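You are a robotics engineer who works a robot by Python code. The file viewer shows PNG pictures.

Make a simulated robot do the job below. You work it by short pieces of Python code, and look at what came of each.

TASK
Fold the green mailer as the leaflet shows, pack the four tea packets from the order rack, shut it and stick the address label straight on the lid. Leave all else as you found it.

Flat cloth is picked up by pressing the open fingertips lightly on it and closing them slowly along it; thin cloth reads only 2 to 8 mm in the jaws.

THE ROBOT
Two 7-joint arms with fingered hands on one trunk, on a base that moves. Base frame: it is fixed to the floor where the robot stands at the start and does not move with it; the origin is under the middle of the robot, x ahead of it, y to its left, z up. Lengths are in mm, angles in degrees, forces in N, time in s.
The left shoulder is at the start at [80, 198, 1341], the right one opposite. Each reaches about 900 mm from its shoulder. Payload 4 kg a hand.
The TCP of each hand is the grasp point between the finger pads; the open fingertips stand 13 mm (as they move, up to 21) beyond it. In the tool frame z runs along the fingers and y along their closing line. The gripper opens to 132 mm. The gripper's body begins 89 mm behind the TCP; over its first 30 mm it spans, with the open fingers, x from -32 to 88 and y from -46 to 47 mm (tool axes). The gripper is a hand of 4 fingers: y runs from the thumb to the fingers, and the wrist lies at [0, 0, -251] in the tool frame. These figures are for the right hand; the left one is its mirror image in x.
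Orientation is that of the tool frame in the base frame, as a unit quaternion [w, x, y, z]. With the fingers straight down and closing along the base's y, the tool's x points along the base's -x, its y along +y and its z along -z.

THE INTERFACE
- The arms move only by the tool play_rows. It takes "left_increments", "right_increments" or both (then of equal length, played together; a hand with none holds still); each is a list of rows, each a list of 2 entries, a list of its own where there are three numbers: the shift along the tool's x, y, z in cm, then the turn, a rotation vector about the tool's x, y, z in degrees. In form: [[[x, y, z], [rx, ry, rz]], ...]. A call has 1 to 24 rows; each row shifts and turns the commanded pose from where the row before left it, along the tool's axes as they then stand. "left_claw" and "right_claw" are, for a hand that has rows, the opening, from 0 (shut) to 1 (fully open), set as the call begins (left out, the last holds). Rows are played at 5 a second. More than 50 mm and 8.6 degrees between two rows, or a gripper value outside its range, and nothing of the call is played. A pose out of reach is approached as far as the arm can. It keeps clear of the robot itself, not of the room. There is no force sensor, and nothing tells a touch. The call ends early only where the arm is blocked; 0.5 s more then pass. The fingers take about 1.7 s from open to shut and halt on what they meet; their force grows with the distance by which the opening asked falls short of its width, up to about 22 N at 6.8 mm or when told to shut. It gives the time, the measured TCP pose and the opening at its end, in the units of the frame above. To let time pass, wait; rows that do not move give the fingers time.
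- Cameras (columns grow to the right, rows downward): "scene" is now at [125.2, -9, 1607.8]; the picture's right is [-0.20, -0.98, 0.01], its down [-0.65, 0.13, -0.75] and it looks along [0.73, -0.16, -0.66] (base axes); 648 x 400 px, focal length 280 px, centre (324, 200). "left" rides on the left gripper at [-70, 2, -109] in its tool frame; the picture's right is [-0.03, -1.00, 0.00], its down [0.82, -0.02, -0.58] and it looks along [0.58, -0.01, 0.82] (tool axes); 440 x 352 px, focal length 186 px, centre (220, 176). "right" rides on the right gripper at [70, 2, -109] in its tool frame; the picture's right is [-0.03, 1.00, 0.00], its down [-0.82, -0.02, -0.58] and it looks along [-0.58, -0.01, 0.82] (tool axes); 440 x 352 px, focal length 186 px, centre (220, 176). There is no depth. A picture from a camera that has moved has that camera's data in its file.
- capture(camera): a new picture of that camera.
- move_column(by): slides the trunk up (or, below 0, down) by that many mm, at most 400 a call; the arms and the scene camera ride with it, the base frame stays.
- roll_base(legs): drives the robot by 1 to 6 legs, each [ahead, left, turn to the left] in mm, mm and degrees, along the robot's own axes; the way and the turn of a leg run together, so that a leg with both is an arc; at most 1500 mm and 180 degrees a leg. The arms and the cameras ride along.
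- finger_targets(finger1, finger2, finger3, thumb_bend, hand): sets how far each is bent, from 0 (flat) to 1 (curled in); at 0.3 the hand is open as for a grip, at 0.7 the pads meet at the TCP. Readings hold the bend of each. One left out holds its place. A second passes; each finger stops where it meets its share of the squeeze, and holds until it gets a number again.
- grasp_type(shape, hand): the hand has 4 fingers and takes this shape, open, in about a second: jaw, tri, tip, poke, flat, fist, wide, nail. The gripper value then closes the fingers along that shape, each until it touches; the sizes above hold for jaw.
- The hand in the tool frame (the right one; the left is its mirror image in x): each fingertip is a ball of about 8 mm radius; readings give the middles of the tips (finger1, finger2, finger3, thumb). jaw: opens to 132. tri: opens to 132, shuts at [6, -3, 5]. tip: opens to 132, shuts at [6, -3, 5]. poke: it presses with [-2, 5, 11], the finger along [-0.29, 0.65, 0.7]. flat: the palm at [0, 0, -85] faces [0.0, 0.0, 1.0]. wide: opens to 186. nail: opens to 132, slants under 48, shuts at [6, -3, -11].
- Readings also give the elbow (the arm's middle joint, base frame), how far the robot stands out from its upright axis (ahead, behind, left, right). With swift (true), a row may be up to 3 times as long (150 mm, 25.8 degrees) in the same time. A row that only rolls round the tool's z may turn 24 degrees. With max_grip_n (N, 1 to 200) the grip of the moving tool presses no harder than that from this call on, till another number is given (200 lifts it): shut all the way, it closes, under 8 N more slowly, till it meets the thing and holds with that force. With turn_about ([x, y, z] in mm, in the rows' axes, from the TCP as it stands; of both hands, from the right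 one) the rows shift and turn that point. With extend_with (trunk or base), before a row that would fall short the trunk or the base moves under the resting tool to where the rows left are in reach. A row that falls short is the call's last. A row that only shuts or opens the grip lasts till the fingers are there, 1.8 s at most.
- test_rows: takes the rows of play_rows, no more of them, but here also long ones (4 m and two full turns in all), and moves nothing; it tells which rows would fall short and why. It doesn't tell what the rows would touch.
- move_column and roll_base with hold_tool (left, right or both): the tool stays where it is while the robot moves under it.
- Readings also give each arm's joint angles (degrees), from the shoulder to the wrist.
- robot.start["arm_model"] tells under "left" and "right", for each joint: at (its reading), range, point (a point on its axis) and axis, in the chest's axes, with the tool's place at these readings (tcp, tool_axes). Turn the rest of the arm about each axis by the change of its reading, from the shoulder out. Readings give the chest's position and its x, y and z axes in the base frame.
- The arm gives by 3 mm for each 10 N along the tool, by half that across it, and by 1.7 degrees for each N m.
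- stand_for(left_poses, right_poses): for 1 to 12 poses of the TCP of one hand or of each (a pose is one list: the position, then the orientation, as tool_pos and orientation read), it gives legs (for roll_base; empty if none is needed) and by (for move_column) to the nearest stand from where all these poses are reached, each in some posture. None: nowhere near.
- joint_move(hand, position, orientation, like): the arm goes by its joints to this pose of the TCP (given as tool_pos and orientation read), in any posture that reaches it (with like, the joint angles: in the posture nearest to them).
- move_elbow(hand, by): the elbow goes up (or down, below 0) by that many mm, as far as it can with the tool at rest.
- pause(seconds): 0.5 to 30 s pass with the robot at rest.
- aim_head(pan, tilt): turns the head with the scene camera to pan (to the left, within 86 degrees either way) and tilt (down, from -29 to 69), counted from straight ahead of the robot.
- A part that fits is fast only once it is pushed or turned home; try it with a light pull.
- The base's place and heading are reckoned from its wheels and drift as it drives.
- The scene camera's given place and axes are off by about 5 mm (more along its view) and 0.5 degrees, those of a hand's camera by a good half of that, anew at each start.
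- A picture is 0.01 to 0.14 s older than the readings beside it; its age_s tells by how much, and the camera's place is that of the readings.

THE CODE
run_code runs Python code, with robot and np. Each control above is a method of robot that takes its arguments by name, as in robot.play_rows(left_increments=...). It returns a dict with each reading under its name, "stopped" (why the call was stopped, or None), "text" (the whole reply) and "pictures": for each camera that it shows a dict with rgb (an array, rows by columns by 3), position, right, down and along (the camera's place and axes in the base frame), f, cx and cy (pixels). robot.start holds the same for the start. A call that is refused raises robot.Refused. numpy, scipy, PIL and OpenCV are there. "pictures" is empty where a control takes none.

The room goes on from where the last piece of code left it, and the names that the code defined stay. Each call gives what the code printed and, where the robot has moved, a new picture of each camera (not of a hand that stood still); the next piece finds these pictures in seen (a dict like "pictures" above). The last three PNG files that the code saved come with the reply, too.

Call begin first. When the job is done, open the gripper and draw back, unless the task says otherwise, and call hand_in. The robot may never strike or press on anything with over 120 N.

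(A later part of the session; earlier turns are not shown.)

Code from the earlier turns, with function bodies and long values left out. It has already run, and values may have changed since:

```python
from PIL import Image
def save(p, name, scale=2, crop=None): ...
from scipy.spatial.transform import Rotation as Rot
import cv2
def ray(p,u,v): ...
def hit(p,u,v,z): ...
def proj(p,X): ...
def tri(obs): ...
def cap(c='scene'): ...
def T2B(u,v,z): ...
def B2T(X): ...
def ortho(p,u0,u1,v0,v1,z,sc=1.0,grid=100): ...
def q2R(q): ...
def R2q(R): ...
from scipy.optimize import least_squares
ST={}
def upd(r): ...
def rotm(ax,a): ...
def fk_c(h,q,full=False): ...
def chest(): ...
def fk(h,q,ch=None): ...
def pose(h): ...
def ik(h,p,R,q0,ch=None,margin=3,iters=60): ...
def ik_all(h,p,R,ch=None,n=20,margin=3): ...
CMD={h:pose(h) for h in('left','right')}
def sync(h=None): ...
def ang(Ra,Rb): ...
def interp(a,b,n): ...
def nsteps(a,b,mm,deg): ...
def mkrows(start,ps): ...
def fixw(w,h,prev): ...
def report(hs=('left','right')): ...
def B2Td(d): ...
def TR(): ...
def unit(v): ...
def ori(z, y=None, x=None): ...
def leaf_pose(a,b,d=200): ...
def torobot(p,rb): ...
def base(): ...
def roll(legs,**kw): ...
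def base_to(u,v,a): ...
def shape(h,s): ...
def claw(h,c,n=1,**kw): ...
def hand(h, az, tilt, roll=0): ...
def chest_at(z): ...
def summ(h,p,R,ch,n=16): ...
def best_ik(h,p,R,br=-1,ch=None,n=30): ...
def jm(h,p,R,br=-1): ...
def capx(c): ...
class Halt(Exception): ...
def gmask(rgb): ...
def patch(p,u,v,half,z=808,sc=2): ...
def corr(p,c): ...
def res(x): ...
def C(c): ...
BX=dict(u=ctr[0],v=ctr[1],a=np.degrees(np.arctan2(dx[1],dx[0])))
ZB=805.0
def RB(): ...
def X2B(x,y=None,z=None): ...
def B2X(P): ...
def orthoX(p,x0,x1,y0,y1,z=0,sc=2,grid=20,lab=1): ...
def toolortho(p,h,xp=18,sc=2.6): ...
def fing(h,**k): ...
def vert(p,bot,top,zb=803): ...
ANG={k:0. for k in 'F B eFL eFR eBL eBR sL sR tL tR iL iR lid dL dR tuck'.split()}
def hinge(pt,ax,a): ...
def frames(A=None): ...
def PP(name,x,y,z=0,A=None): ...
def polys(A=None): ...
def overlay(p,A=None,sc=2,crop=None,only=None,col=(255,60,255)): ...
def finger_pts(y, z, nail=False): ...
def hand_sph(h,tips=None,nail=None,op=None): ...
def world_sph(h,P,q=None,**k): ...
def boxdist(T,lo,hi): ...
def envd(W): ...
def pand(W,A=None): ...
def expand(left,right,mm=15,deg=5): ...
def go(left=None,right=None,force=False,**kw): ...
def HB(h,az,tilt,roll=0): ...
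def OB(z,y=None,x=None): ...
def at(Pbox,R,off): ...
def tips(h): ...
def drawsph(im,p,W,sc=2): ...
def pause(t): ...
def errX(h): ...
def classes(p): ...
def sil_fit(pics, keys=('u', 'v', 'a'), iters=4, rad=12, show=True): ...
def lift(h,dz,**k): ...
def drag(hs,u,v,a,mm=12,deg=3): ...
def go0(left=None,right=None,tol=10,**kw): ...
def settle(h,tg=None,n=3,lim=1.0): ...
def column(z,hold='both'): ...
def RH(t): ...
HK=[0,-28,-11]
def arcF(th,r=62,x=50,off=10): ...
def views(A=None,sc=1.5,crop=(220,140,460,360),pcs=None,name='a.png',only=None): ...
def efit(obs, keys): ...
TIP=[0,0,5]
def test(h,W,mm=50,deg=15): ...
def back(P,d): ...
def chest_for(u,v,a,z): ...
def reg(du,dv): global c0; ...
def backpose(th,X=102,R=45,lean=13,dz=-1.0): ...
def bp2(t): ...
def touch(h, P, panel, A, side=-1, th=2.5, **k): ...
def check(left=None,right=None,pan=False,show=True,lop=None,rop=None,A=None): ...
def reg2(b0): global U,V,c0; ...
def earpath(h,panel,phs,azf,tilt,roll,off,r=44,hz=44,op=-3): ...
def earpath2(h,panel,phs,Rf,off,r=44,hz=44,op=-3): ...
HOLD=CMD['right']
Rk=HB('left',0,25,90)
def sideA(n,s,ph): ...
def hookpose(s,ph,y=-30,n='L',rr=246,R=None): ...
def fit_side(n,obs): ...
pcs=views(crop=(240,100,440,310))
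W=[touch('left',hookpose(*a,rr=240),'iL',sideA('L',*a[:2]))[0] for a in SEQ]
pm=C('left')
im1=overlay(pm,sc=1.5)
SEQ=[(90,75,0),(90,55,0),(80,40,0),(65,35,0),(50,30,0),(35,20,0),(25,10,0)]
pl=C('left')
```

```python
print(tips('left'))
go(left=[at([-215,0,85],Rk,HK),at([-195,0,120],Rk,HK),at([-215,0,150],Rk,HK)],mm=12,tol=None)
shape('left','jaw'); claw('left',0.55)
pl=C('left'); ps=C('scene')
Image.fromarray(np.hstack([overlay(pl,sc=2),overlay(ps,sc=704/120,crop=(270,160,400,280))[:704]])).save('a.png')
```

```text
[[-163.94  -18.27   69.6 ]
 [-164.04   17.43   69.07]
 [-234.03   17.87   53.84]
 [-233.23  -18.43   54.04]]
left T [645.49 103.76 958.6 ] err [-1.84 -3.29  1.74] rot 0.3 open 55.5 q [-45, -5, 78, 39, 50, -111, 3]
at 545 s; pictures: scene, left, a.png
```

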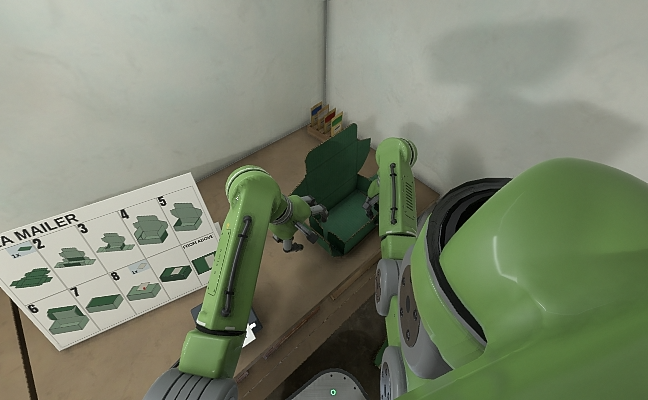

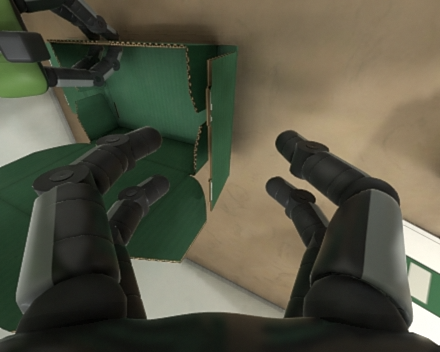

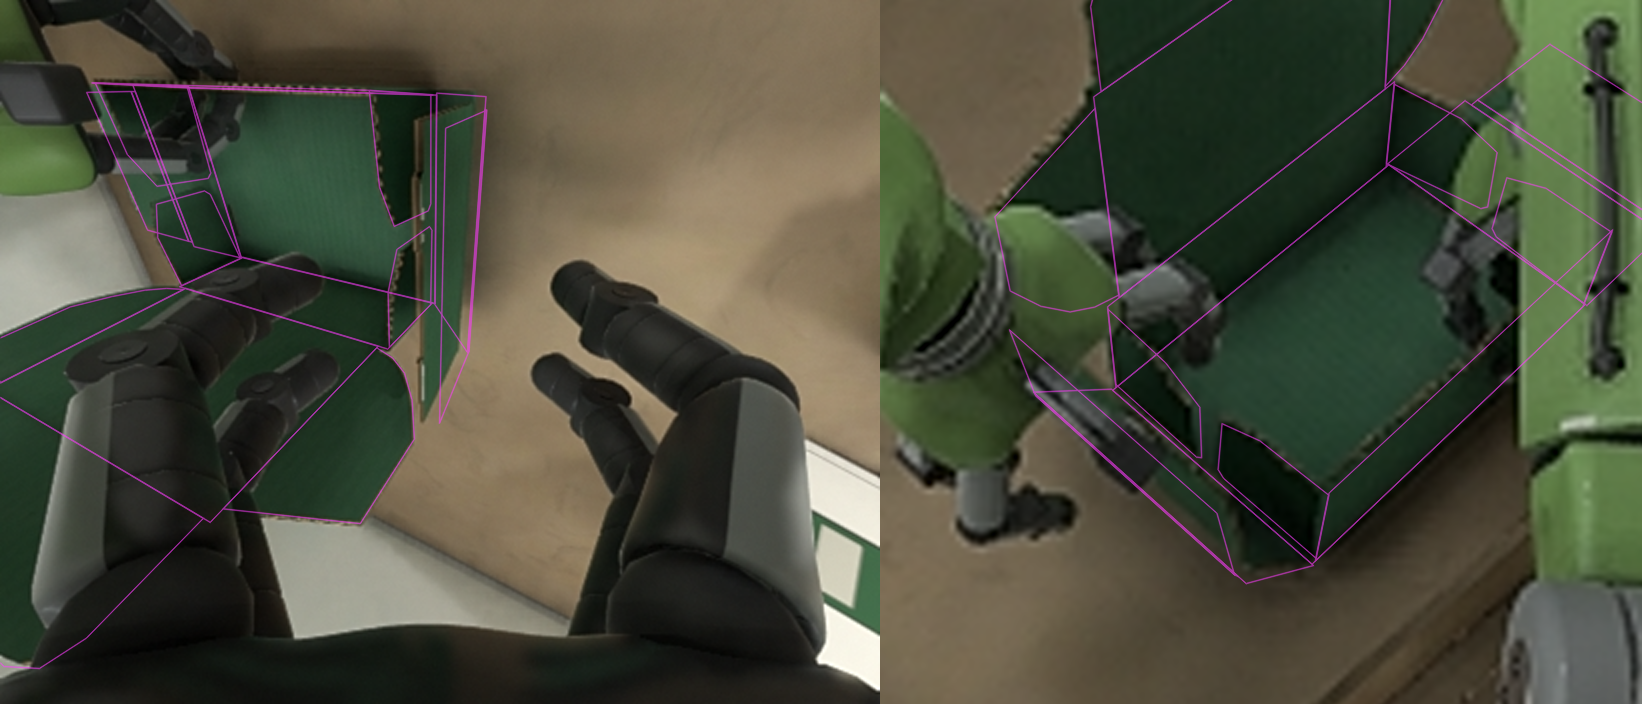

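```python
sil_fit([pl,ps],rad=6)
ANG.update(sideA('L',52,37))
def rollpose(h,s,ph,rI=47,rO=30,y=0,mO=0.5,tilt=None,op=None):
    n='L' if h=='left' else 'R'; sg=-1 if n=='L' else 1; A=sideA(n,s,ph)
    Pi=PP('i'+n,sg*(191+rI),y,-10.5,A); Po=PP('s'+n,sg*(112.5+rO),y,-10.5-mO,A)
    if tilt is None:
        d=Pi-Po; op=np.linalg.norm(d)-15; e=unit(d)
    else: e=np.array([-sg*np.cos(np.radians(tilt)),0,np.sin(np.radians(tilt))])
    z=np.array([-sg*e[2],0,sg*e[0]]); z=z if (z[2]<0 or -sg*z[0]>0) else -z
    R_=OB(z,x=[0,1,0] if h=='left' else [0,-1,0]); mid=Pi-e*(op/2+7.5)
    return at(mid,R_,TIP),op,np.degrees(np.arctan2(e[2],-sg*e[0]))
RS=[]
for s_,ph,kw in [(42,30,dict(tilt=60,op=78)),(52,37,dict(tilt=60,op=78)),(65,42,dict(tilt=60,op=78)),(78,48,dict(tilt=60,op=78)),(90,58,{}),(90,72,{}),(90,86,{}),(90,100,{}),(90,114,{}),(90,128,{}),(90,142,{}),(90,155,{}),(90,167,dict(rI=45))]:
    P,op,t=rollpose('left',s_,ph,**kw); RS.append((s_,ph,P,op))
    print(s_,ph,B2X(P[0]),'op %.0f tilt %.0f'%(op,t),{k:v for k,v in pand(world_sph('left',P,op=op),sideA('L',s_,ph)).items() if v[0]<5})
print(RS[0][2][1][:,1]@RB())
W=[(RS[0][2][0]+RB()@[-25,0,50],RS[0][2][1]),RS[0][2]]
check(left=W,pan=True,lop=78); check(left=W+[r[2] for r in RS],lop=78)
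```

```text
fit {'u': 838.5, 'v': 120.2, 'a': 3.3} n 326 med 0.90
42 30 [-221.74    0.     57.23] op 78 tilt 60 {'iL': (2.9, 0)}
52 37 [-198.04   -0.     71.83] op 78 tilt 60 {'iL': (2.8, 0)}
65 42 [-167.44    0.     81.94] op 78 tilt 60 {'iL': (2.6, 0)}
78 48 [-134.78    0.     83.21] op 78 tilt 60 {'iL': (2.4, 0)}
90 58 [-103.7    -0.     73.32] op 80 tilt 59 {'eFL': (4.3, 27), 'eBL': (3.3, 18), 'sL': (2.7, 27), 'iL': (2.3, 0)}
90 72 [-99.45  -0.    69.  ] op 76 tilt 52 {'eFL': (4.2, 27), 'eBL': (3.3, 18), 'sL': (2.7, 18), 'iL': (2.2, 0)}
90 86 [-96.4    0.    63.87] op 71 tilt 45 {'eFL': (4.2, 27), 'eBL': (3.2, 18), 'sL': (2.6, 18), 'iL': (2.2, 9)}
90 100 [-94.68   0.    58.25] op 65 tilt 37 {'eFL': (4.1, 27), 'eBL': (3.2, 18), 'sL': (2.6, 27), 'iL': (2.1, 0)}
90 114 [-94.37  -0.    52.46] op 58 tilt 30 {'eFL': (4.1, 27), 'eBL': (3.1, 18), 'sL': (2.6, 18), 'iL': (2.1, 0)}
90 128 [-95.44  -0.    46.86] op 50 tilt 22 {'eFL': (4.1, 27), 'eBL': (3.1, 18), 'sL': (2.5, 27), 'iL': (2.1, 9)}
90 142 [-97.81  -0.    41.78] op 41 tilt 14 {'eFL': (4.1, 27), 'eBL': (3.1, 18), 'sL': (2.5, 18), 'iL': (2.0, 9)}
90 155 [-100.99   -0.     37.78] op 32 tilt 7 {'eFL': (4.0, 27), 'eBL': (3.1, 18), 'sL': (2.5, 27), 'iL': (2.0, 9)}
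90 167 [-105.07    0.     35.84] op 22 tilt 3 {'eFL': (4.0, 27), 'eBL': (3.1, 18), 'sL': (2.5, 27), 'iL': (2.0, 0)}
[0.5  0.   0.87]
check {'l.table': 9, 'l.disp': 29} ik {'left': 0.2} {'left': [-29, -25, 58, 59, 71, -69, -47]}
check {'l.table': 9, 'l.disp': 29, 'hands': 31} ik {'left': 0.3} {'left': [-53, 64, 6, 9, 28, -91, 0]}
at 545 s; pictures: none, as the robot has not moved
```

```python
BX.update(u=832,v=119,a=3.3)
go(left=CMD['left'][0]+TR()@[-45,-10,5])
drag(['right'],798,108,3.3,mm=10)
pcs=[C('scene'),C('left'),C('right')]
sil_fit(pcs,keys=('u','v','a','sL','iL'),rad=6); ANG.update(sideA('L',52,37)); print(tips('right'))
views(pcs=pcs,crop=(240,100,440,310))
```

```text
left T [600.63  94.58 962.8 ] err [-1.71 -2.47  0.94] rot 0.7 open 72.5 q [-42, -17, 86, 46, 53, -115, 3]
right T [845.71  37.05 842.4 ] err [-1.28 -2.33  0.9 ] rot 0.2 open 0.1 q [38, -28, 78, 53, 47, -129, -1]
fit {'u': 798.6, 'v': 108.6, 'a': 2.8, 'sL': 51.7, 'iL': 18.2} n 407 med 0.78
[[ 25.39 -68.65  32.41]
 [ 61.79 -69.68  32.87]
 [ 61.38 -80.08  33.59]
 [ 25.08 -80.65  34.04]]
at 547 s; pictures: scene, right, left, a.png
```

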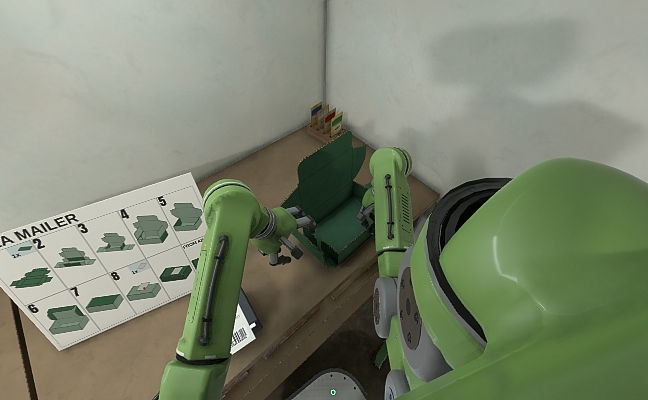

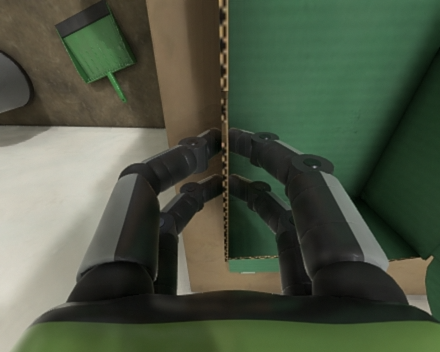

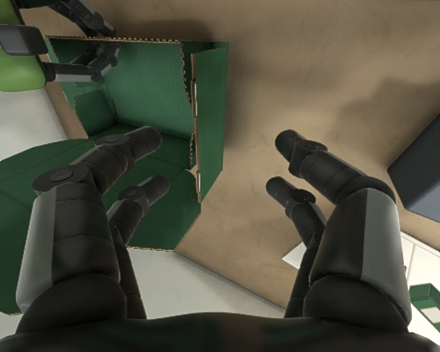

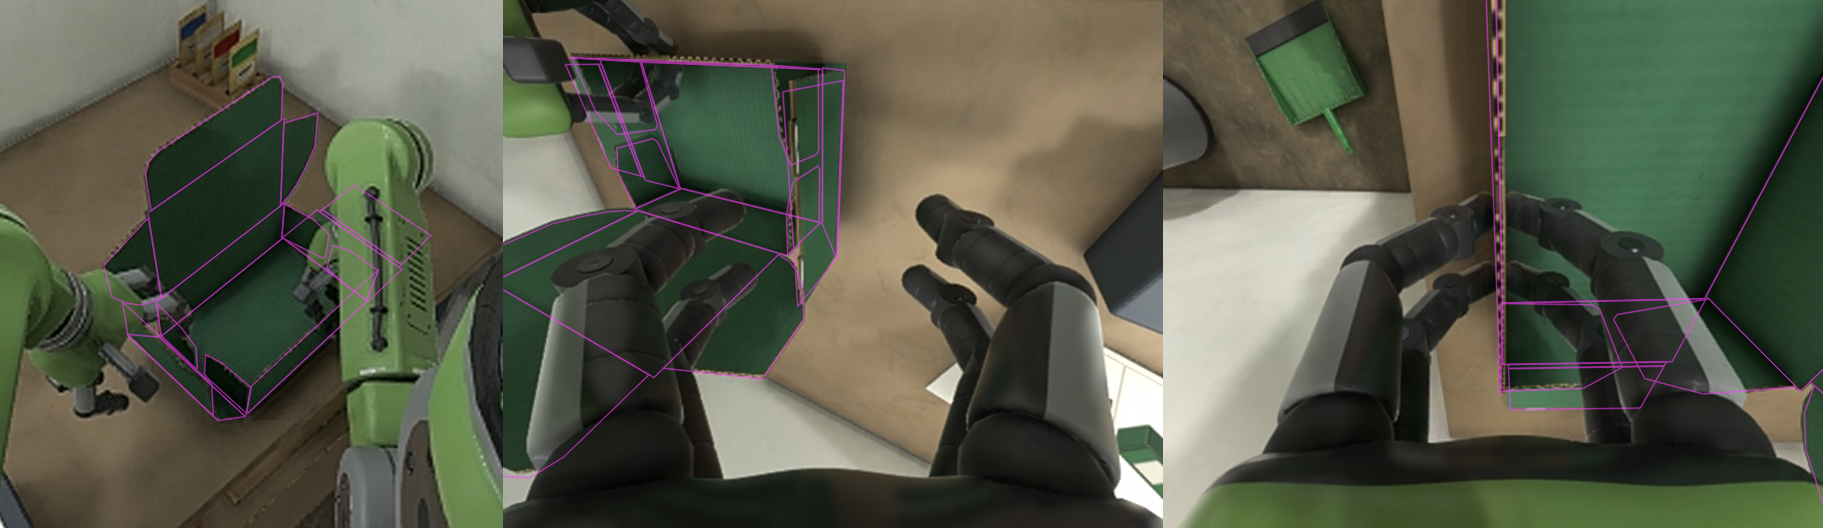

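```python
def mkRS(h,L): 
    out=[]
    for s_,ph,kw in L:
        P,op,t=rollpose(h,s_,ph,**kw); out.append((s_,ph,P,op))
    return out
T0=dict(tilt=58,op=78)
RS=mkRS('left',[(46,33,T0),(54,38,T0),(65,42,T0),(78,48,T0),(90,58,{}),(90,72,{}),(90,86,{}),(90,100,{}),(90,114,{})])
W=[at([-240,0,150],HB('left',0,45,90),TIP),(RS[0][2][0]+RB()@[-8,0,40],RS[0][2][1]),RS[0][2]]
check(left=W,pan=True,lop=78)
go(left=W,lc=78/132); settle('left')
go(left=[r[2] for r in RS[1:5]],mm=10,tol=None); p0=C('left'); settle('left',n=1)
for s_,ph,P,op in RS[5:]:
    go(left=P,lc=op/132,mm=5,deg=3,tol=None,quiet=True); print(ph,errX('left'),ST['left_opening'],round(op))
ANG.update(sideA('L',90,114))
pcs=[C('scene'),p0,C('left')]; views(pcs=pcs,crop=(240,100,440,310)); print(tips('left'))
```

```text
check {'l.table': 17, 'l.disp': 15} ik {'left': 0.2} {'left': [-26, -32, 63, 63, 72, -74, -45]}
left T [583.39  98.06 868.8 ] err [-1.68 -0.23 -1.02] rot 0.4 open 78.0 q [-27, -32, 62, 64, 71, -74, -45]
left T [695.42 103.46 879.4 ] err [ 0.4  -0.15  1.08] rot 0.5 open 78.1 q [-40, -14, 56, 52, 63, -61, -41]
72 [1.21 1.3  0.7 ] 77.2 76
86 [-0.82 -0.17 -0.67] 54.8 71
100 [ 0.55 -0.57 -1.15] 63.4 65
114 [-0.77  0.18  2.04] 50.7 58
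[[ -65.79  -18.34   64.66]
 [ -65.57   18.26   65.14]
 [-121.04   18.52   34.22]
 [-121.89  -17.68   33.84]]
at 559 s; pictures: scene, left, a.png
```

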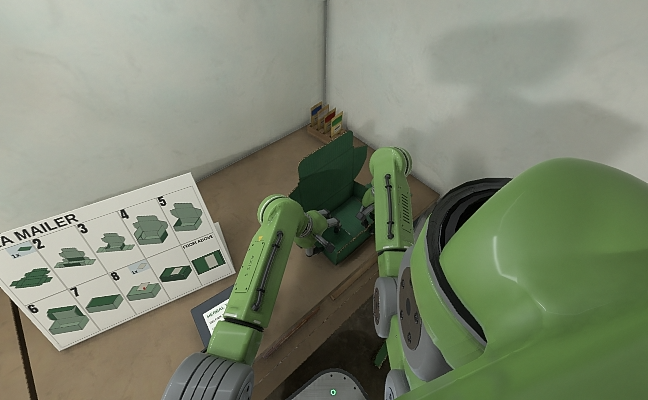

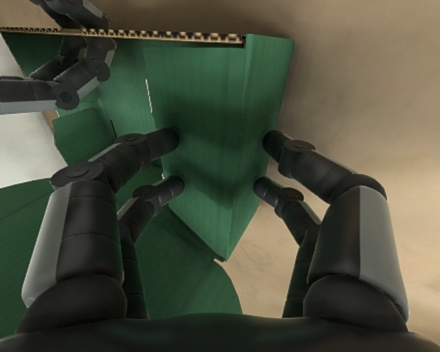

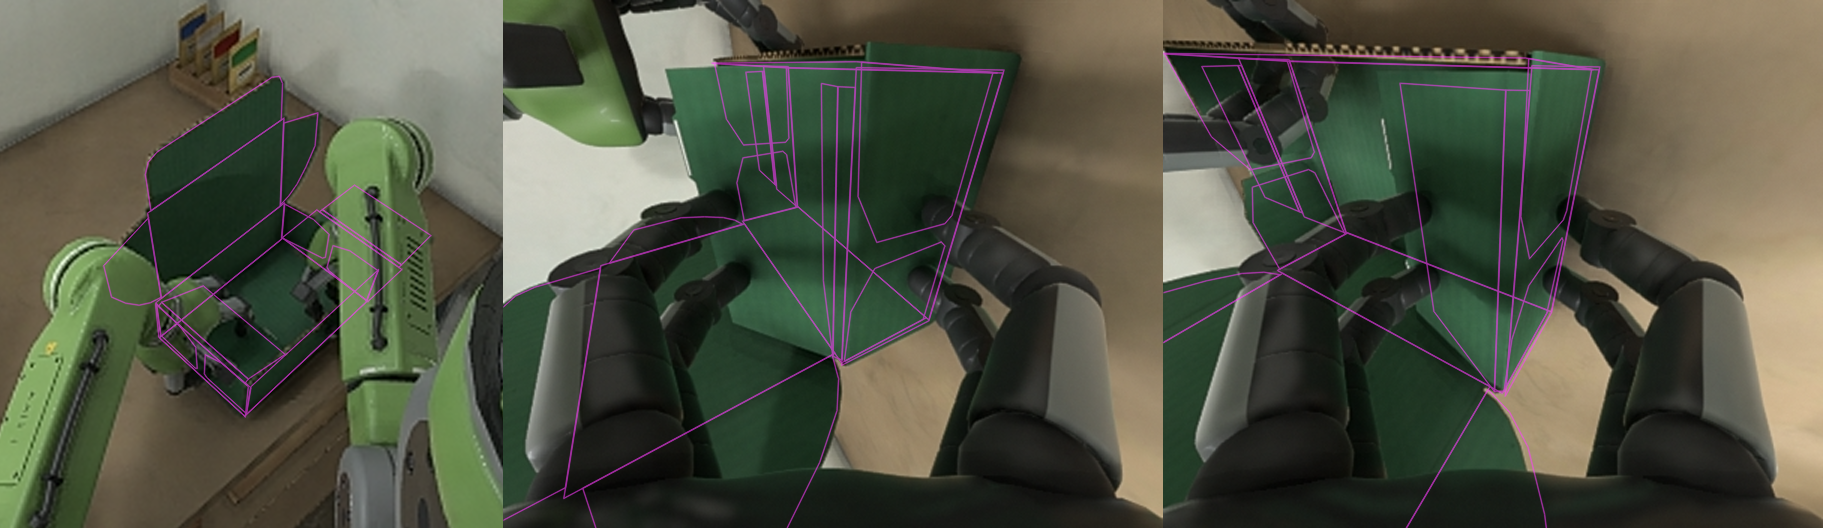

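```python
RS=mkRS('left',[(90,128,dict(y=-3)),(90,142,dict(y=-3)),(90,154,dict(y=-3)),(90,164,dict(y=-3,rI=45))])
out=[]
for s_,ph,P,op in RS:
    go(left=P,lc=op/132,mm=4,deg=2.5,tol=None,quiet=True); print(ph,errX('left'),ST['left_opening'],round(op))
    out.append(C('left')['rgb'])
print(tips('left'))
Image.fromarray(np.hstack(out)).save('a.png')
```

```text
128 [1.09 0.31 0.24] 46.7 50
142 [ 1.6  -1.23 -0.38] 39.3 41
154 [ 1.28  0.42 -2.26] 30.3 32
164 [ 2.37  0.12 -0.57] 28.0 25
[[ -87.51  -21.1    34.14]
 [ -87.48   15.11   34.  ]
 [-119.88   14.84   31.44]
 [-120.13  -21.17   31.87]]
at 563 s; pictures: scene, left, a.png
```

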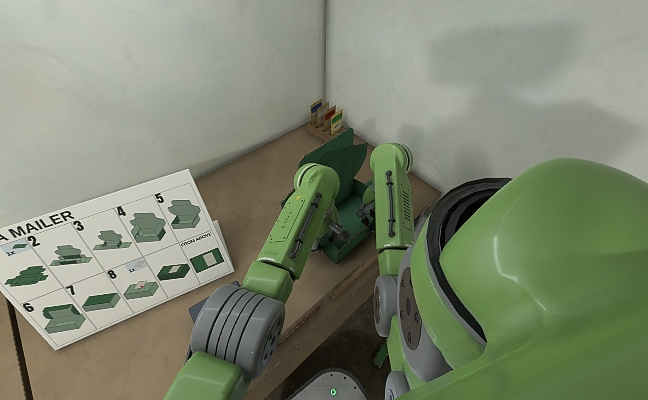

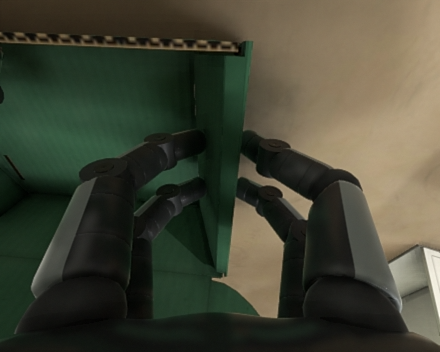

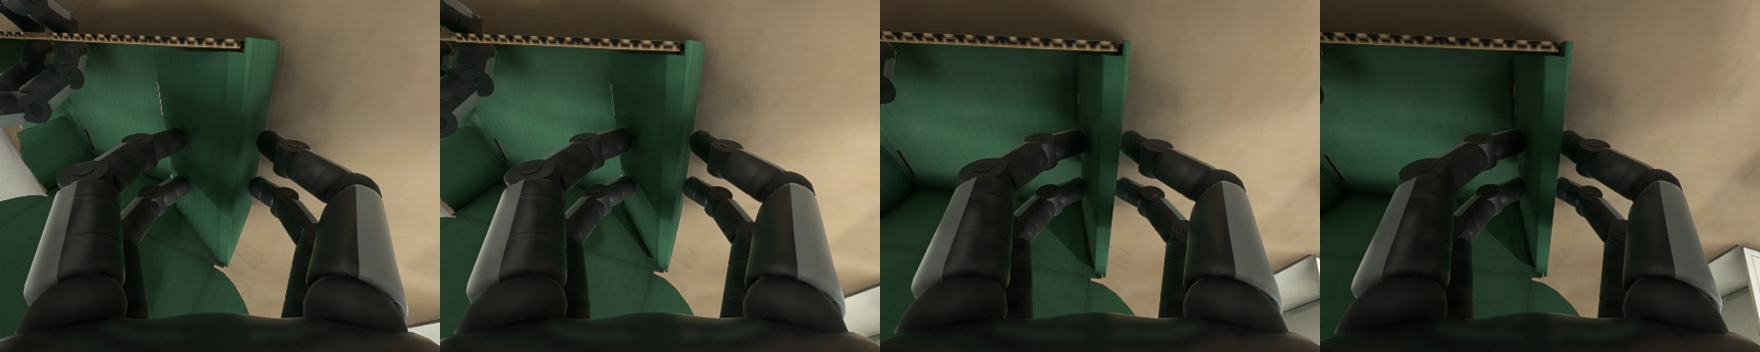

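```python
Rv=HB('left',0,0,90)
go(left=at([-107,-3,30],Rv,TIP),lc=0.08,mm=2,deg=1,tol=None); print(ST['left_opening'],tips('left'))
claw('left',0,n=3,max_grip_n=200); print(ST['left_opening'],tips('left'),errX('left'))
p0=C('left')
claw('left',0.2); pause(0.5); print(ST['left_opening'])
p1=C('left')
Image.fromarray(np.hstack([cv2.resize(p['rgb'][20:300,110:330],None,fx=2.5,fy=2.5,interpolation=cv2.INTER_CUBIC) for p in (p0,p1)])).save('a.png')
```

```text
left T [694.87  99.11 839.7 ] err [ 2.99 -1.34 -0.3 ] rot 0.4 open 27.3 q [-54, 39, 38, 11, 34, -106, 7]
27.3 [[ -90.99  -22.33   32.72]
 [ -90.95   13.87   32.82]
 [-121.15   13.73   32.16]
 [-122.58  -22.48   31.25]]
27.3 [[ -91.    -22.21   32.64]
 [ -91.06   13.99   32.9 ]
 [-121.25   13.78   32.24]
 [-122.59  -22.43   31.17]] [ 2.87 -1.4  -0.3 ]
28.3
at 567 s; pictures: scene, left, a.png
```

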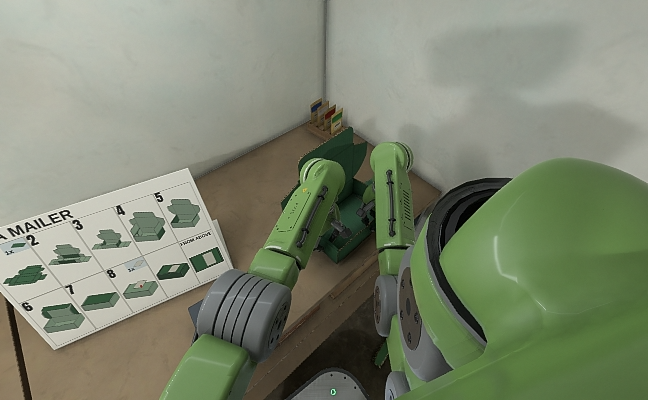

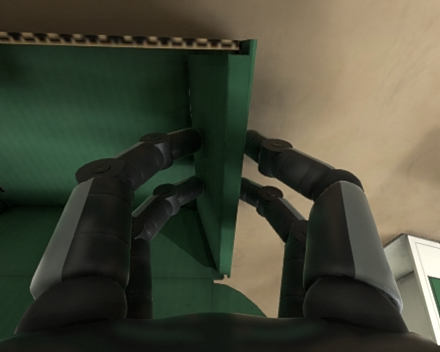

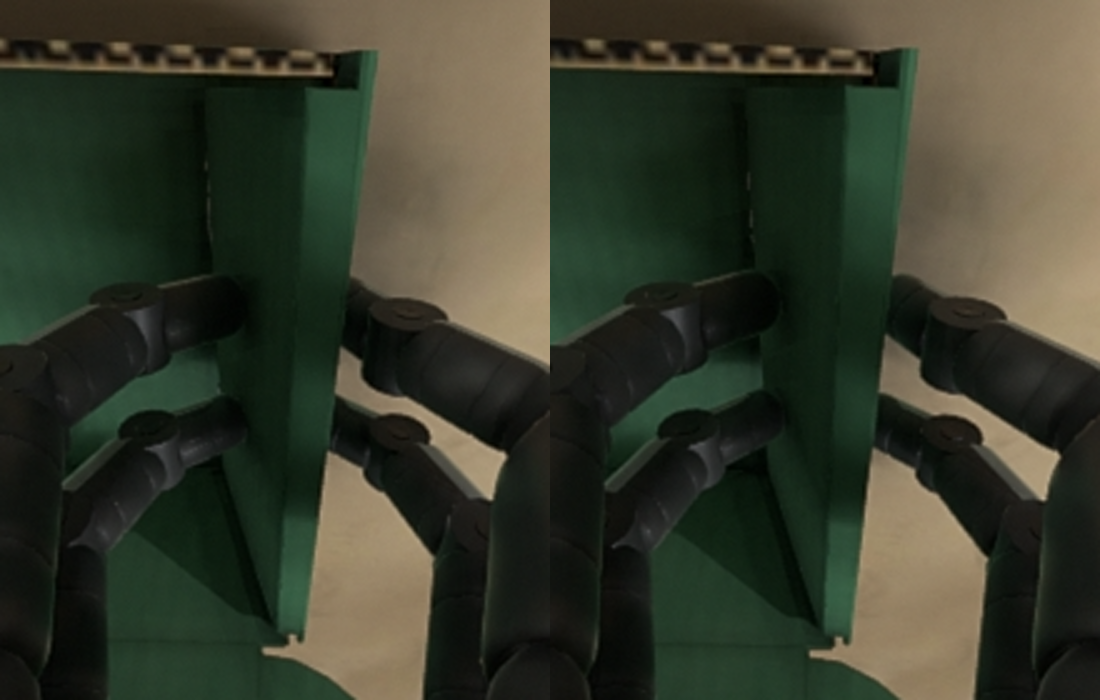

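```python
go(left=at([-102,-3,30],Rv,TIP),lc=0.3,mm=2,tol=None); pause(0.5); print(ST['left_opening'],tips('left'))
go(left=at([-102,-3,13],Rv,TIP),mm=3,tol=None); print(ST['left_opening'],tips('left'))
p0=C('left')
go(left=at([-107,-3,13],Rv,TIP),lc=0,mm=1,tol=None); pause(0.7); print(ST['left_opening'],tips('left'),errX('left'))
p1=C('left')
Image.fromarray(np.hstack([cv2.resize(p['rgb'][20:300,110:330],None,fx=2.5,fy=2.5,interpolation=cv2.INTER_CUBIC) for p in (p0,p1)])).save('a.png')
```

```text
left T [696.59 100.31 838.7 ] err [-0.28 -0.38 -1.3 ] rot 0.2 open 39.1 q [-54, 42, 35, 11, 33, -106, 7]
39.1 [[ -75.22  -22.27   27.44]
 [ -73.91   14.63   28.81]
 [-130.32   14.33   27.56]
 [-130.61  -21.47   28.69]]
left T [698.08 100.84 821.4 ] err [ 1.21  0.14 -1.6 ] rot 0.2 open 39.4 q [-54, 44, 30, 11, 32, -102, 5]
39.4 [[ -73.1   -21.32   11.44]
 [ -72.4    15.08   11.51]
 [-128.8    14.78   10.26]
 [-129.1   -21.02   11.39]]
left T [689.54 102.07 818.6 ] err [-2.33  1.62 -4.4 ] rot 0.6 open 17.4 q [-54, 40, 34, 11, 32, -104, 6]
17.1 [[ -98.69  -18.83   12.32]
 [ -98.15   17.27   12.36]
 [-117.06   16.59   11.35]
 [-118.2   -18.82   11.72]] [-2.25  1.73 -4.4 ]
at 573 s; pictures: scene, left, a.png
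```

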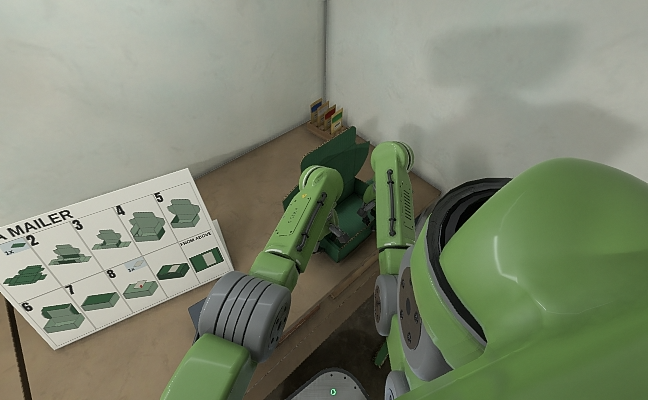

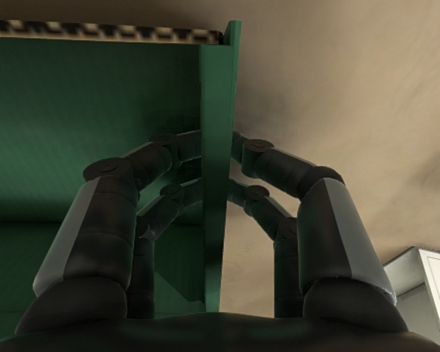

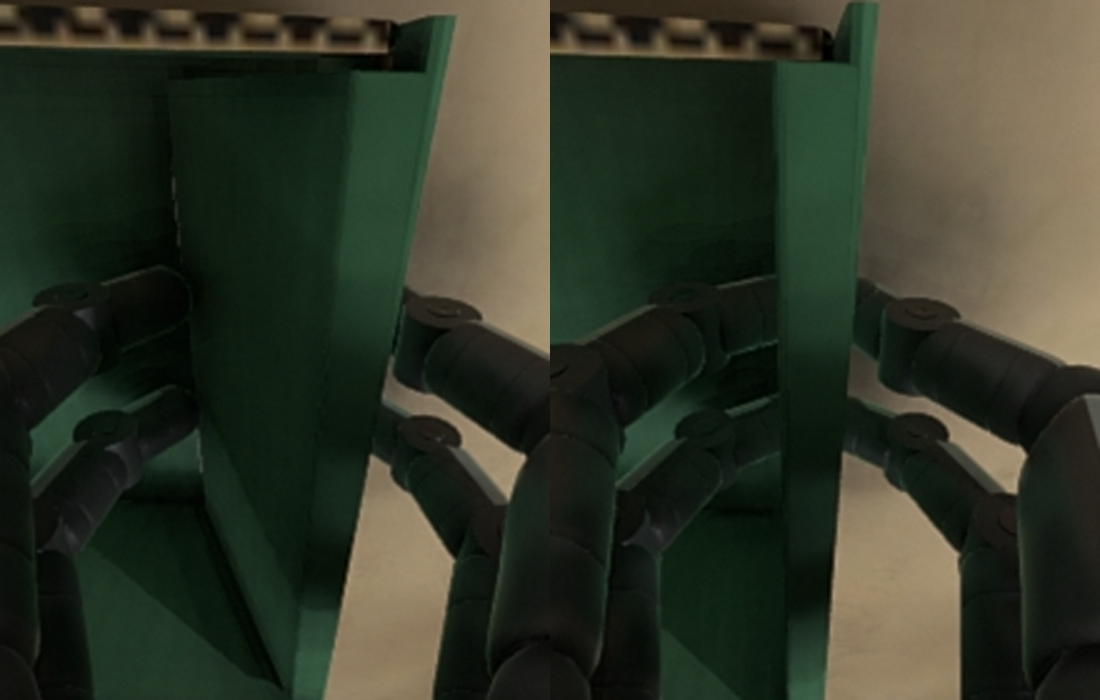

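```python
claw('left',0.3); pause(0.5); p0=C('left')
go(left=at([-107,-3,100],Rv,TIP),mm=12,tol=None)
go(left=at([-90,-20,130],HB('left',0,-5,90),TIP),mm=15,lc=0.8)
ANG.update(sideA('L',90,180))
pcs=[C('scene'),C('left'),C('right')]; sil_fit(pcs,rad=8)
Image.fromarray(np.hstack([cv2.resize(p0['rgb'],None,fx=2,fy=2),overlay(pcs[1],sc=2)])).save('a.png')
```

```text
left T [690.52  99.66 909.2 ] err [-1.36 -0.79 -0.8 ] rot 0.4 open 39.5 q [-54, 38, 48, 11, 40, -119, 14]
Traceback (most recent call last):
  File "code96", line 4, in <module>
    go(left=at([-90,-20,130],HB('left',0,-5,90),TIP),mm=15,lc=0.8)
    ~~^^^^^^^^^^^^^^^^^^^^^^^^^^^^^^^^^^^^^^^^^^^^^^^^^^^^^^^^^^^^
  File "code25", line 108, in go
    if bad and not force: raise Halt('clearance '+str(bad))
                          ^^^^^^^^^^^^^^^^^^^^^^^^^^^^^^^^^
Halt: clearance {'hands': 3}
at 577 s; pictures: scene, left
```

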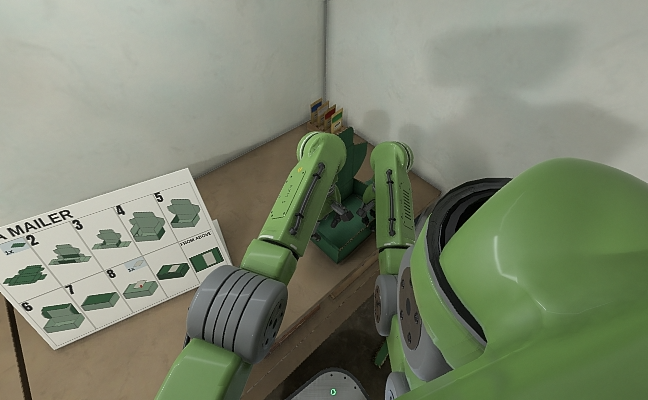

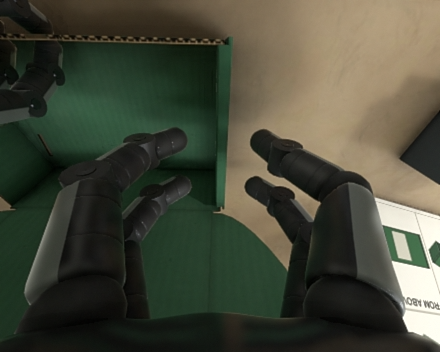

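```python
ANG.update(sideA('L',90,180))
claw('right',0.35); lift('right',90)
go(right=(T2B(950,0,980),hand('right',140,25)))
Rp=HB('left',0,0)
go(left=at([-45,-74,105],Rp,TIP),lc=0.3); settle('left')
pcs=[C('scene'),C('left'),C('right')]; sil_fit(pcs,rad=8); views(pcs=pcs,crop=(240,100,440,310))
go(left=at([-45,-74,34],Rp,TIP),mm=15); settle('left'); claw('left',0,max_grip_n=200); print(tips('left'))
drag(['left'],690,195,-30,mm=12,deg=3)
pcs=[C('scene'),C('left'),C('right')]; sil_fit(pcs,rad=12); views(pcs=pcs,crop=(200,100,440,310),name='b.png')
```

```text
right T [848.62  39.81 931.4 ] err [ 1.64  0.44 -0.1 ] rot 0.1 open 46.3 q [38, -27, 89, 53, 65, -153, 17]
right T [949.47  -0.62 979.6 ] err [-0.53 -0.62 -0.4 ] rot 0.2 open 46.3 q [64, 3, 91, 10, 90, -155, 44]
left T [758.15  33.52 913.2 ] err [ 0.92  0.99 -1.8 ] rot 0.3 open 39.5 q [-63, 55, 33, 3, 35, -110, 107]
fit {'u': 797.7, 'v': 111.3, 'a': 1.0} n 207 med 0.75
left T [752.98  34.32 843.4 ] err [-0.94 -2.19 -0.6 ] rot 0.4 open 39.5 q [-62, 55, 21, 7, 30, -100, 102]
[[-28.08 -65.19  33.68]
 [-63.78 -65.74  34.34]
 [-63.68 -81.25  33.82]
 [-28.   -80.29  35.06]]
left T [612.77 155.19 844.7 ] err [-1.26  1.78  0.7 ] rot 0.3 open 0.0 q [-45, 23, 53, 17, 38, -115, 61]
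fit {'u': 691.1, 'v': 198.5, 'a': -29.4} n 247 med 0.83
at 595 s; pictures: scene, right, left, a.png, b.png
```

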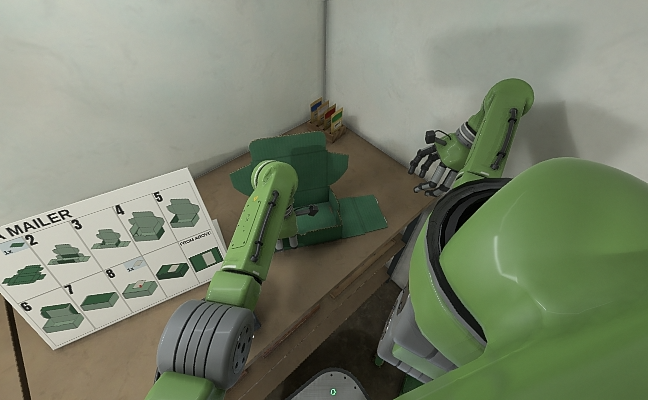

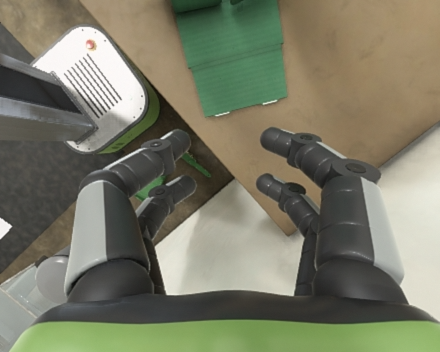

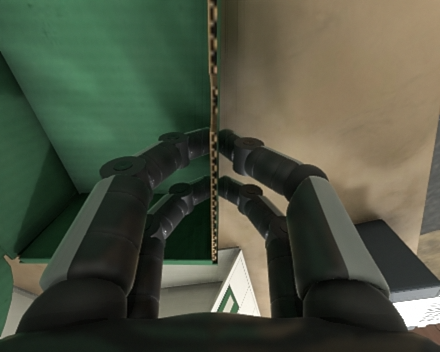

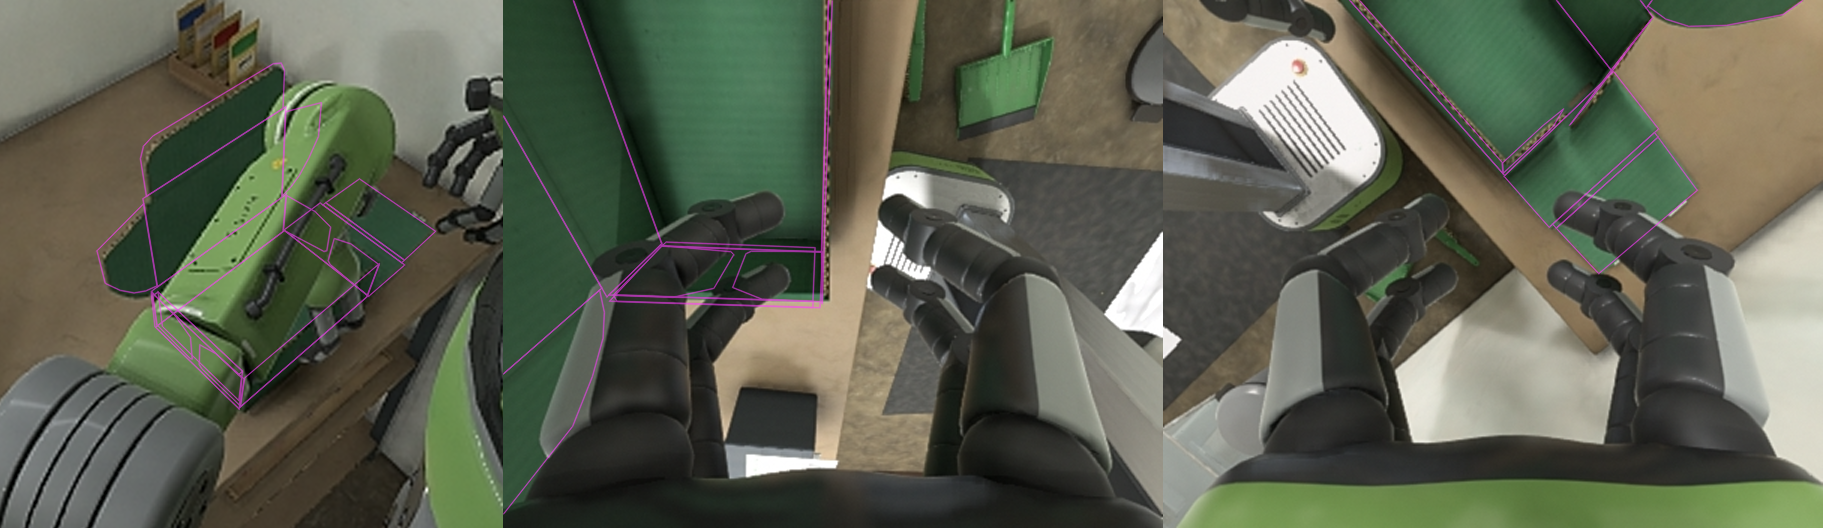

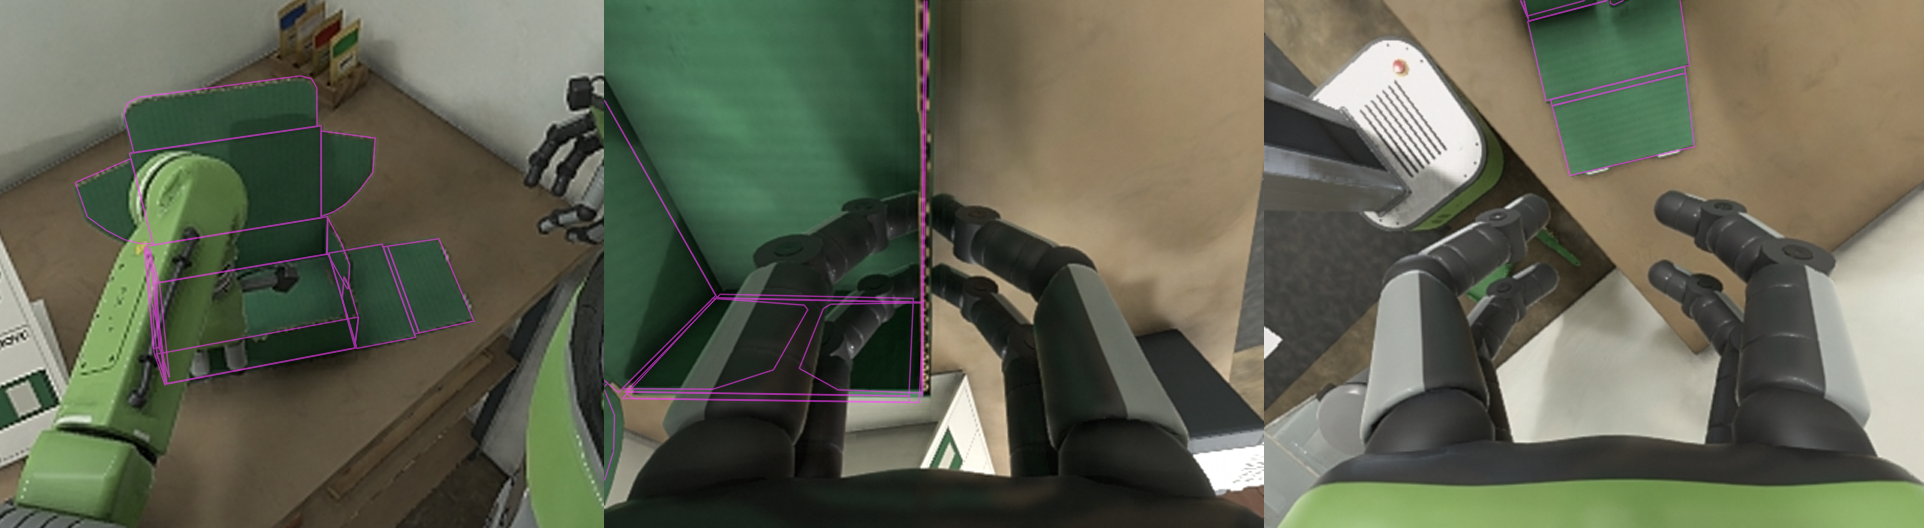

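```python
Rk=HB('right',180,25,-90); print(Rk[:,0]@RB(),Rk[:,1]@RB())
go(right=[at([290,-25,150],HB('right',175,25,-45),TIP),at([275,-25,110],Rk,TIP)])
shape('right','nail'); claw('right',0.3)
for i in range(4): fing('right',finger1=0.0,finger2=0.0)
pcs=[C('scene'),C('left'),C('right')]; sil_fit(pcs,rad=8)
HOLD=CMD['left']
go(left=HOLD[0]+[0,0,48],mm=8)
go(right=at([290,-20,80],Rk,HK))
pr=C('right'); save(pr,'a.png',3,crop=(100,20,340,260))
```

```text
[-0. -1.  0.] [-0.91  0.    0.42]
right T [921.88  40.74 919.4 ] err [ 1.57 -0.01 -0.13] rot 0.4 open 46.3 q [57, 3, 78, 21, 87, -152, -53]
[0.44, 0.44, 0.62, 0.42] [[18.1, 51.1, -3.1], [-19.0, 52.4, -4.2], [-18.2, -27.8, -11.1], [18.1, -26.8, -9.5]]
[0.32, 0.33, 0.62, 0.4] [[17.6, 70.7, -1.6], [-18.0, 70.1, -1.3], [-18.2, -27.8, -11.1], [17.8, -28.3, -8.9]]
[0.16, 0.17, 0.62, 0.4] [[17.6, 89.4, -3.8], [-17.9, 89.6, -4.2], [-18.2, -27.8, -11.1], [17.2, -27.6, -11.4]]
[0.01, 0.01, 0.62, 0.4] [[18.0, 102.7, -12.5], [-18.4, 103.3, -13.5], [-18.2, -27.8, -11.1], [17.2, -27.6, -11.4]]
fit {'u': 690.3, 'v': 195.6, 'a': -28.4} n 365 med 0.43
left T [613.82 152.85 895.3 ] err [-0.2  -0.57  3.3 ] rot 0.4 open 0.0 q [-45, 24, 59, 15, 40, -120, 64]
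right T [910.32  53.55 887.2 ] err [ 0.64 -1.11  0.34] rot 0.4 open 116.5 q [55, 2, 70, 27, 82, -146, -57]
at 610 s; pictures: scene, right, left, a.png
```

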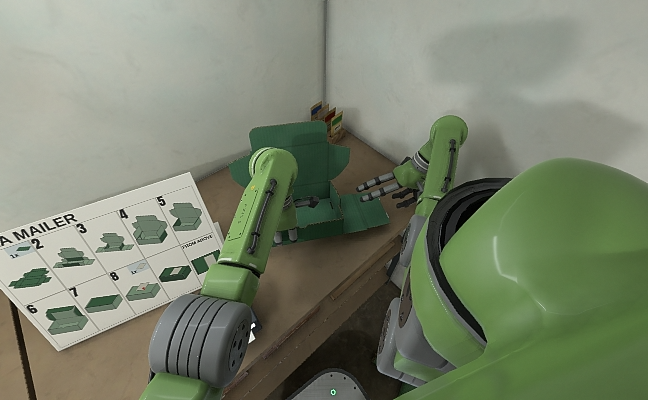

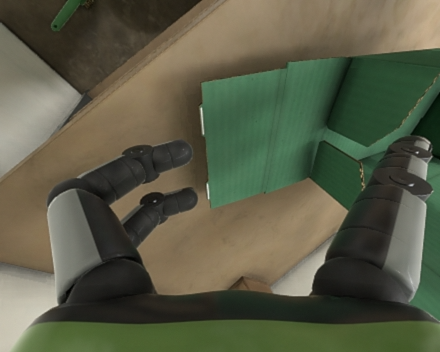

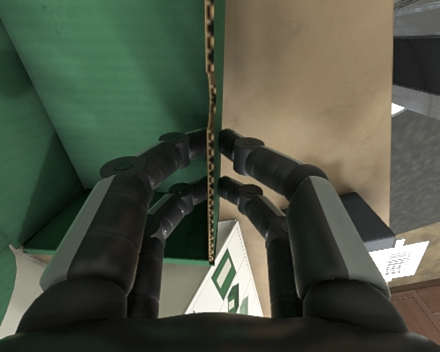

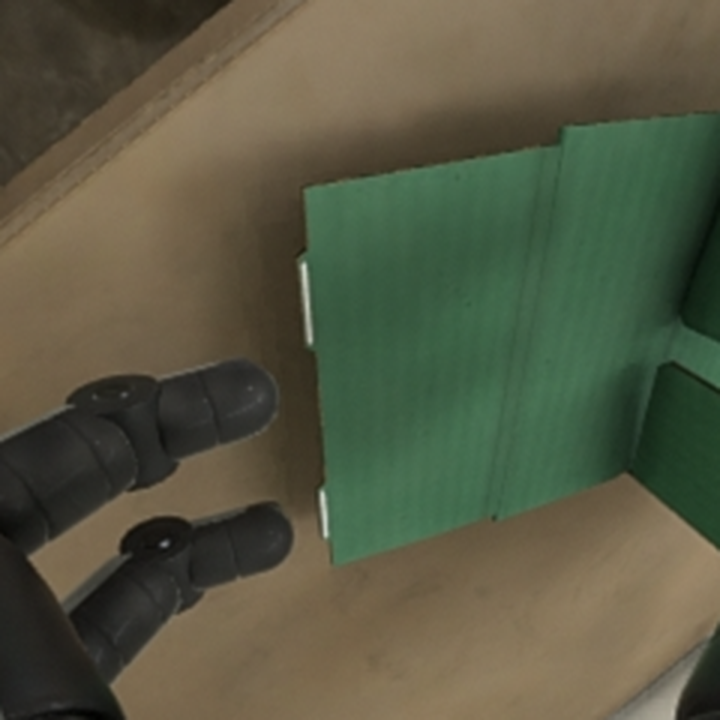

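```python
cb=hit(pr,100+333/3,20+563/3,ZB+2); o,d=ray(pr,100+305/3,20+187/3); ts=np.arange(60,260,0.2); Pn=o+ts[:,None]*d; k=np.argmin(np.abs(np.linalg.norm(Pn-cb,axis=1)-132)+(Pn[:,2]>ZB+75)*99+(Pn[:,2]<ZB)*99)
print(B2X(cb),B2X(Pn[k])); xe=(B2X(cb)[0]*0.2+B2X(Pn[k])[0]*0.8); zf=B2X(Pn[k])[2]
if zf<40: raise Halt('gap small')
go(right=[at([xe+25,-37,60],Rk,HK),at([xe+25,-37,12],Rk,HK)],mm=15); settle('right'); print(tips('right'))
go(right=at([xe-11,-37,12],Rk,HK),mm=8); print(tips('right'))
p0=C('right'); save(p0,'a.png',1.5)
```

```text
[247.94  97.53   2.  ] [242.87 -61.98   0.06]
Traceback (most recent call last):
  File "code99", line 4, in <module>
    if zf<40: raise Halt('gap small')
              ^^^^^^^^^^^^^^^^^^^^^^^
Halt: gap small
at 610 s; pictures: none, as the robot has not moved
```

```python
def pose6(obs,x0=np.zeros(6)):
    def f(x,P): return Rot.from_rotvec(np.radians(x[3:])).apply(P)+x[:3]
    s_=least_squares(lambda x:np.concatenate([proj(p,X2B(f(x,np.array(P,float))))-px for p,P,px in obs]),x0)
    print('pose',s_.x,'res',np.abs(s_.fun).max()); return lambda P:f(s_.x,np.array(P,float))
f6=pose6([(pr,(261,-66,0),(201.7,82.3)),(pr,(261,66,0),(211,207.7)),(pr,(185,-73,0),(287.7,62.3)),(pr,(185,73,0),(264.7,193.3)),(pr,(112.5,73,0),(310.3,177.3))],np.array([0,0,25,-10,0,0.]))
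print(f6([261,-66,0]),f6([261,66,0]),f6([112,-72,0]),f6([112,72,0]))
```

```text
pose [-2.54 -1.86 46.74 -3.19  1.76 -0.07] res 1.297585228551668
[258.31 -68.31  42.39] [258.37  63.49  35.05] [109.38 -73.99  47.3 ] [109.44  69.79  39.29]
at 610 s; pictures: none, as the robot has not moved
```

```python
xe=259
go(right=[at([xe+25,-5,60],Rk,HK),at([xe+25,-5,14],Rk,HK)],mm=15); settle('right')
go(right=at([xe-12,-5,14],Rk,HK),mm=8); print(tips('right'))
go(left=np.r_[CMD['left'][0][:2],HOLD[0][2]-2.5],mm=8,tol=None); print(errX('left'),tips('left'))
p0=C('right')
SEQ=[(10,4),(20,7),(32,11),(45,14),(58,16)]
W=[hookpose(s_,ph,y=-5,n='R',rr=245,R=Rk) for s_,ph in SEQ]; check(right=W,pan=True,A=sideA('R',58,16))
go(right=W,mm=10,tol=None)
for i in range(2): fing('right',finger1=0.5,finger2=0.5)
ANG.update(sideA('R',58,16))
pcs=views(pcs=[C('scene'),p0,C('right')],crop=(200,100,440,310))
```

```text
right T [913.36  69.56 820.2 ] err [ 1.81 -1.15 -0.66] rot 0.4 open 116.5 q [53, 8, 54, 32, 72, -133, -68]
right T [878.53  89.89 820.3 ] err [-0.48  1.57 -0.56] rot 0.1 open 116.3 q [49, 1, 58, 34, 71, -130, -65]
[[126.56 -19.    71.02]
 [128.16  16.38  71.16]
 [245.99  14.37  13.67]
 [244.42 -21.71  13.39]]
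left T [612.36 154.24 844.4 ] err [-1.67  0.83  2.9 ] rot 0.4 open 0.0 q [-45, 24, 52, 16, 36, -112, 59]
[-1.86 -0.06  2.9 ] [[-31.17 -67.04  35.  ]
 [-66.27 -66.44  34.  ]
 [-66.91 -78.54  35.  ]
 [-31.11 -78.44  34.4 ]]
check {'r.table': 5, 'r.eFR': 10, 'r.eBR': 8, 'r.tR': 11, 'r.iR': -9, 'hands': 35} ik {'right': 0.2} {'right': [40, -10, 84, 31, 82, -143, -43]}
right T [816.81 123.56 923.2 ] err [-1.82  2.54  0.36] rot 0.1 open 117.1 q [41, -11, 85, 30, 82, -143, -44]
[0.25, 0.32, 0.62, 0.4] [[17.9, 77.9, 5.3], [-18.7, 70.0, 8.3], [-18.2, -27.8, -11.1], [17.9, -28.2, -9.7]]
[0.2, 0.43, 0.62, 0.44] [[18.5, 82.7, 3.5], [-18.0, 52.4, 7.6], [-18.2, -27.8, -11.1], [17.9, -28.2, -9.7]]
at 622 s; pictures: scene, right, left, a.png
```

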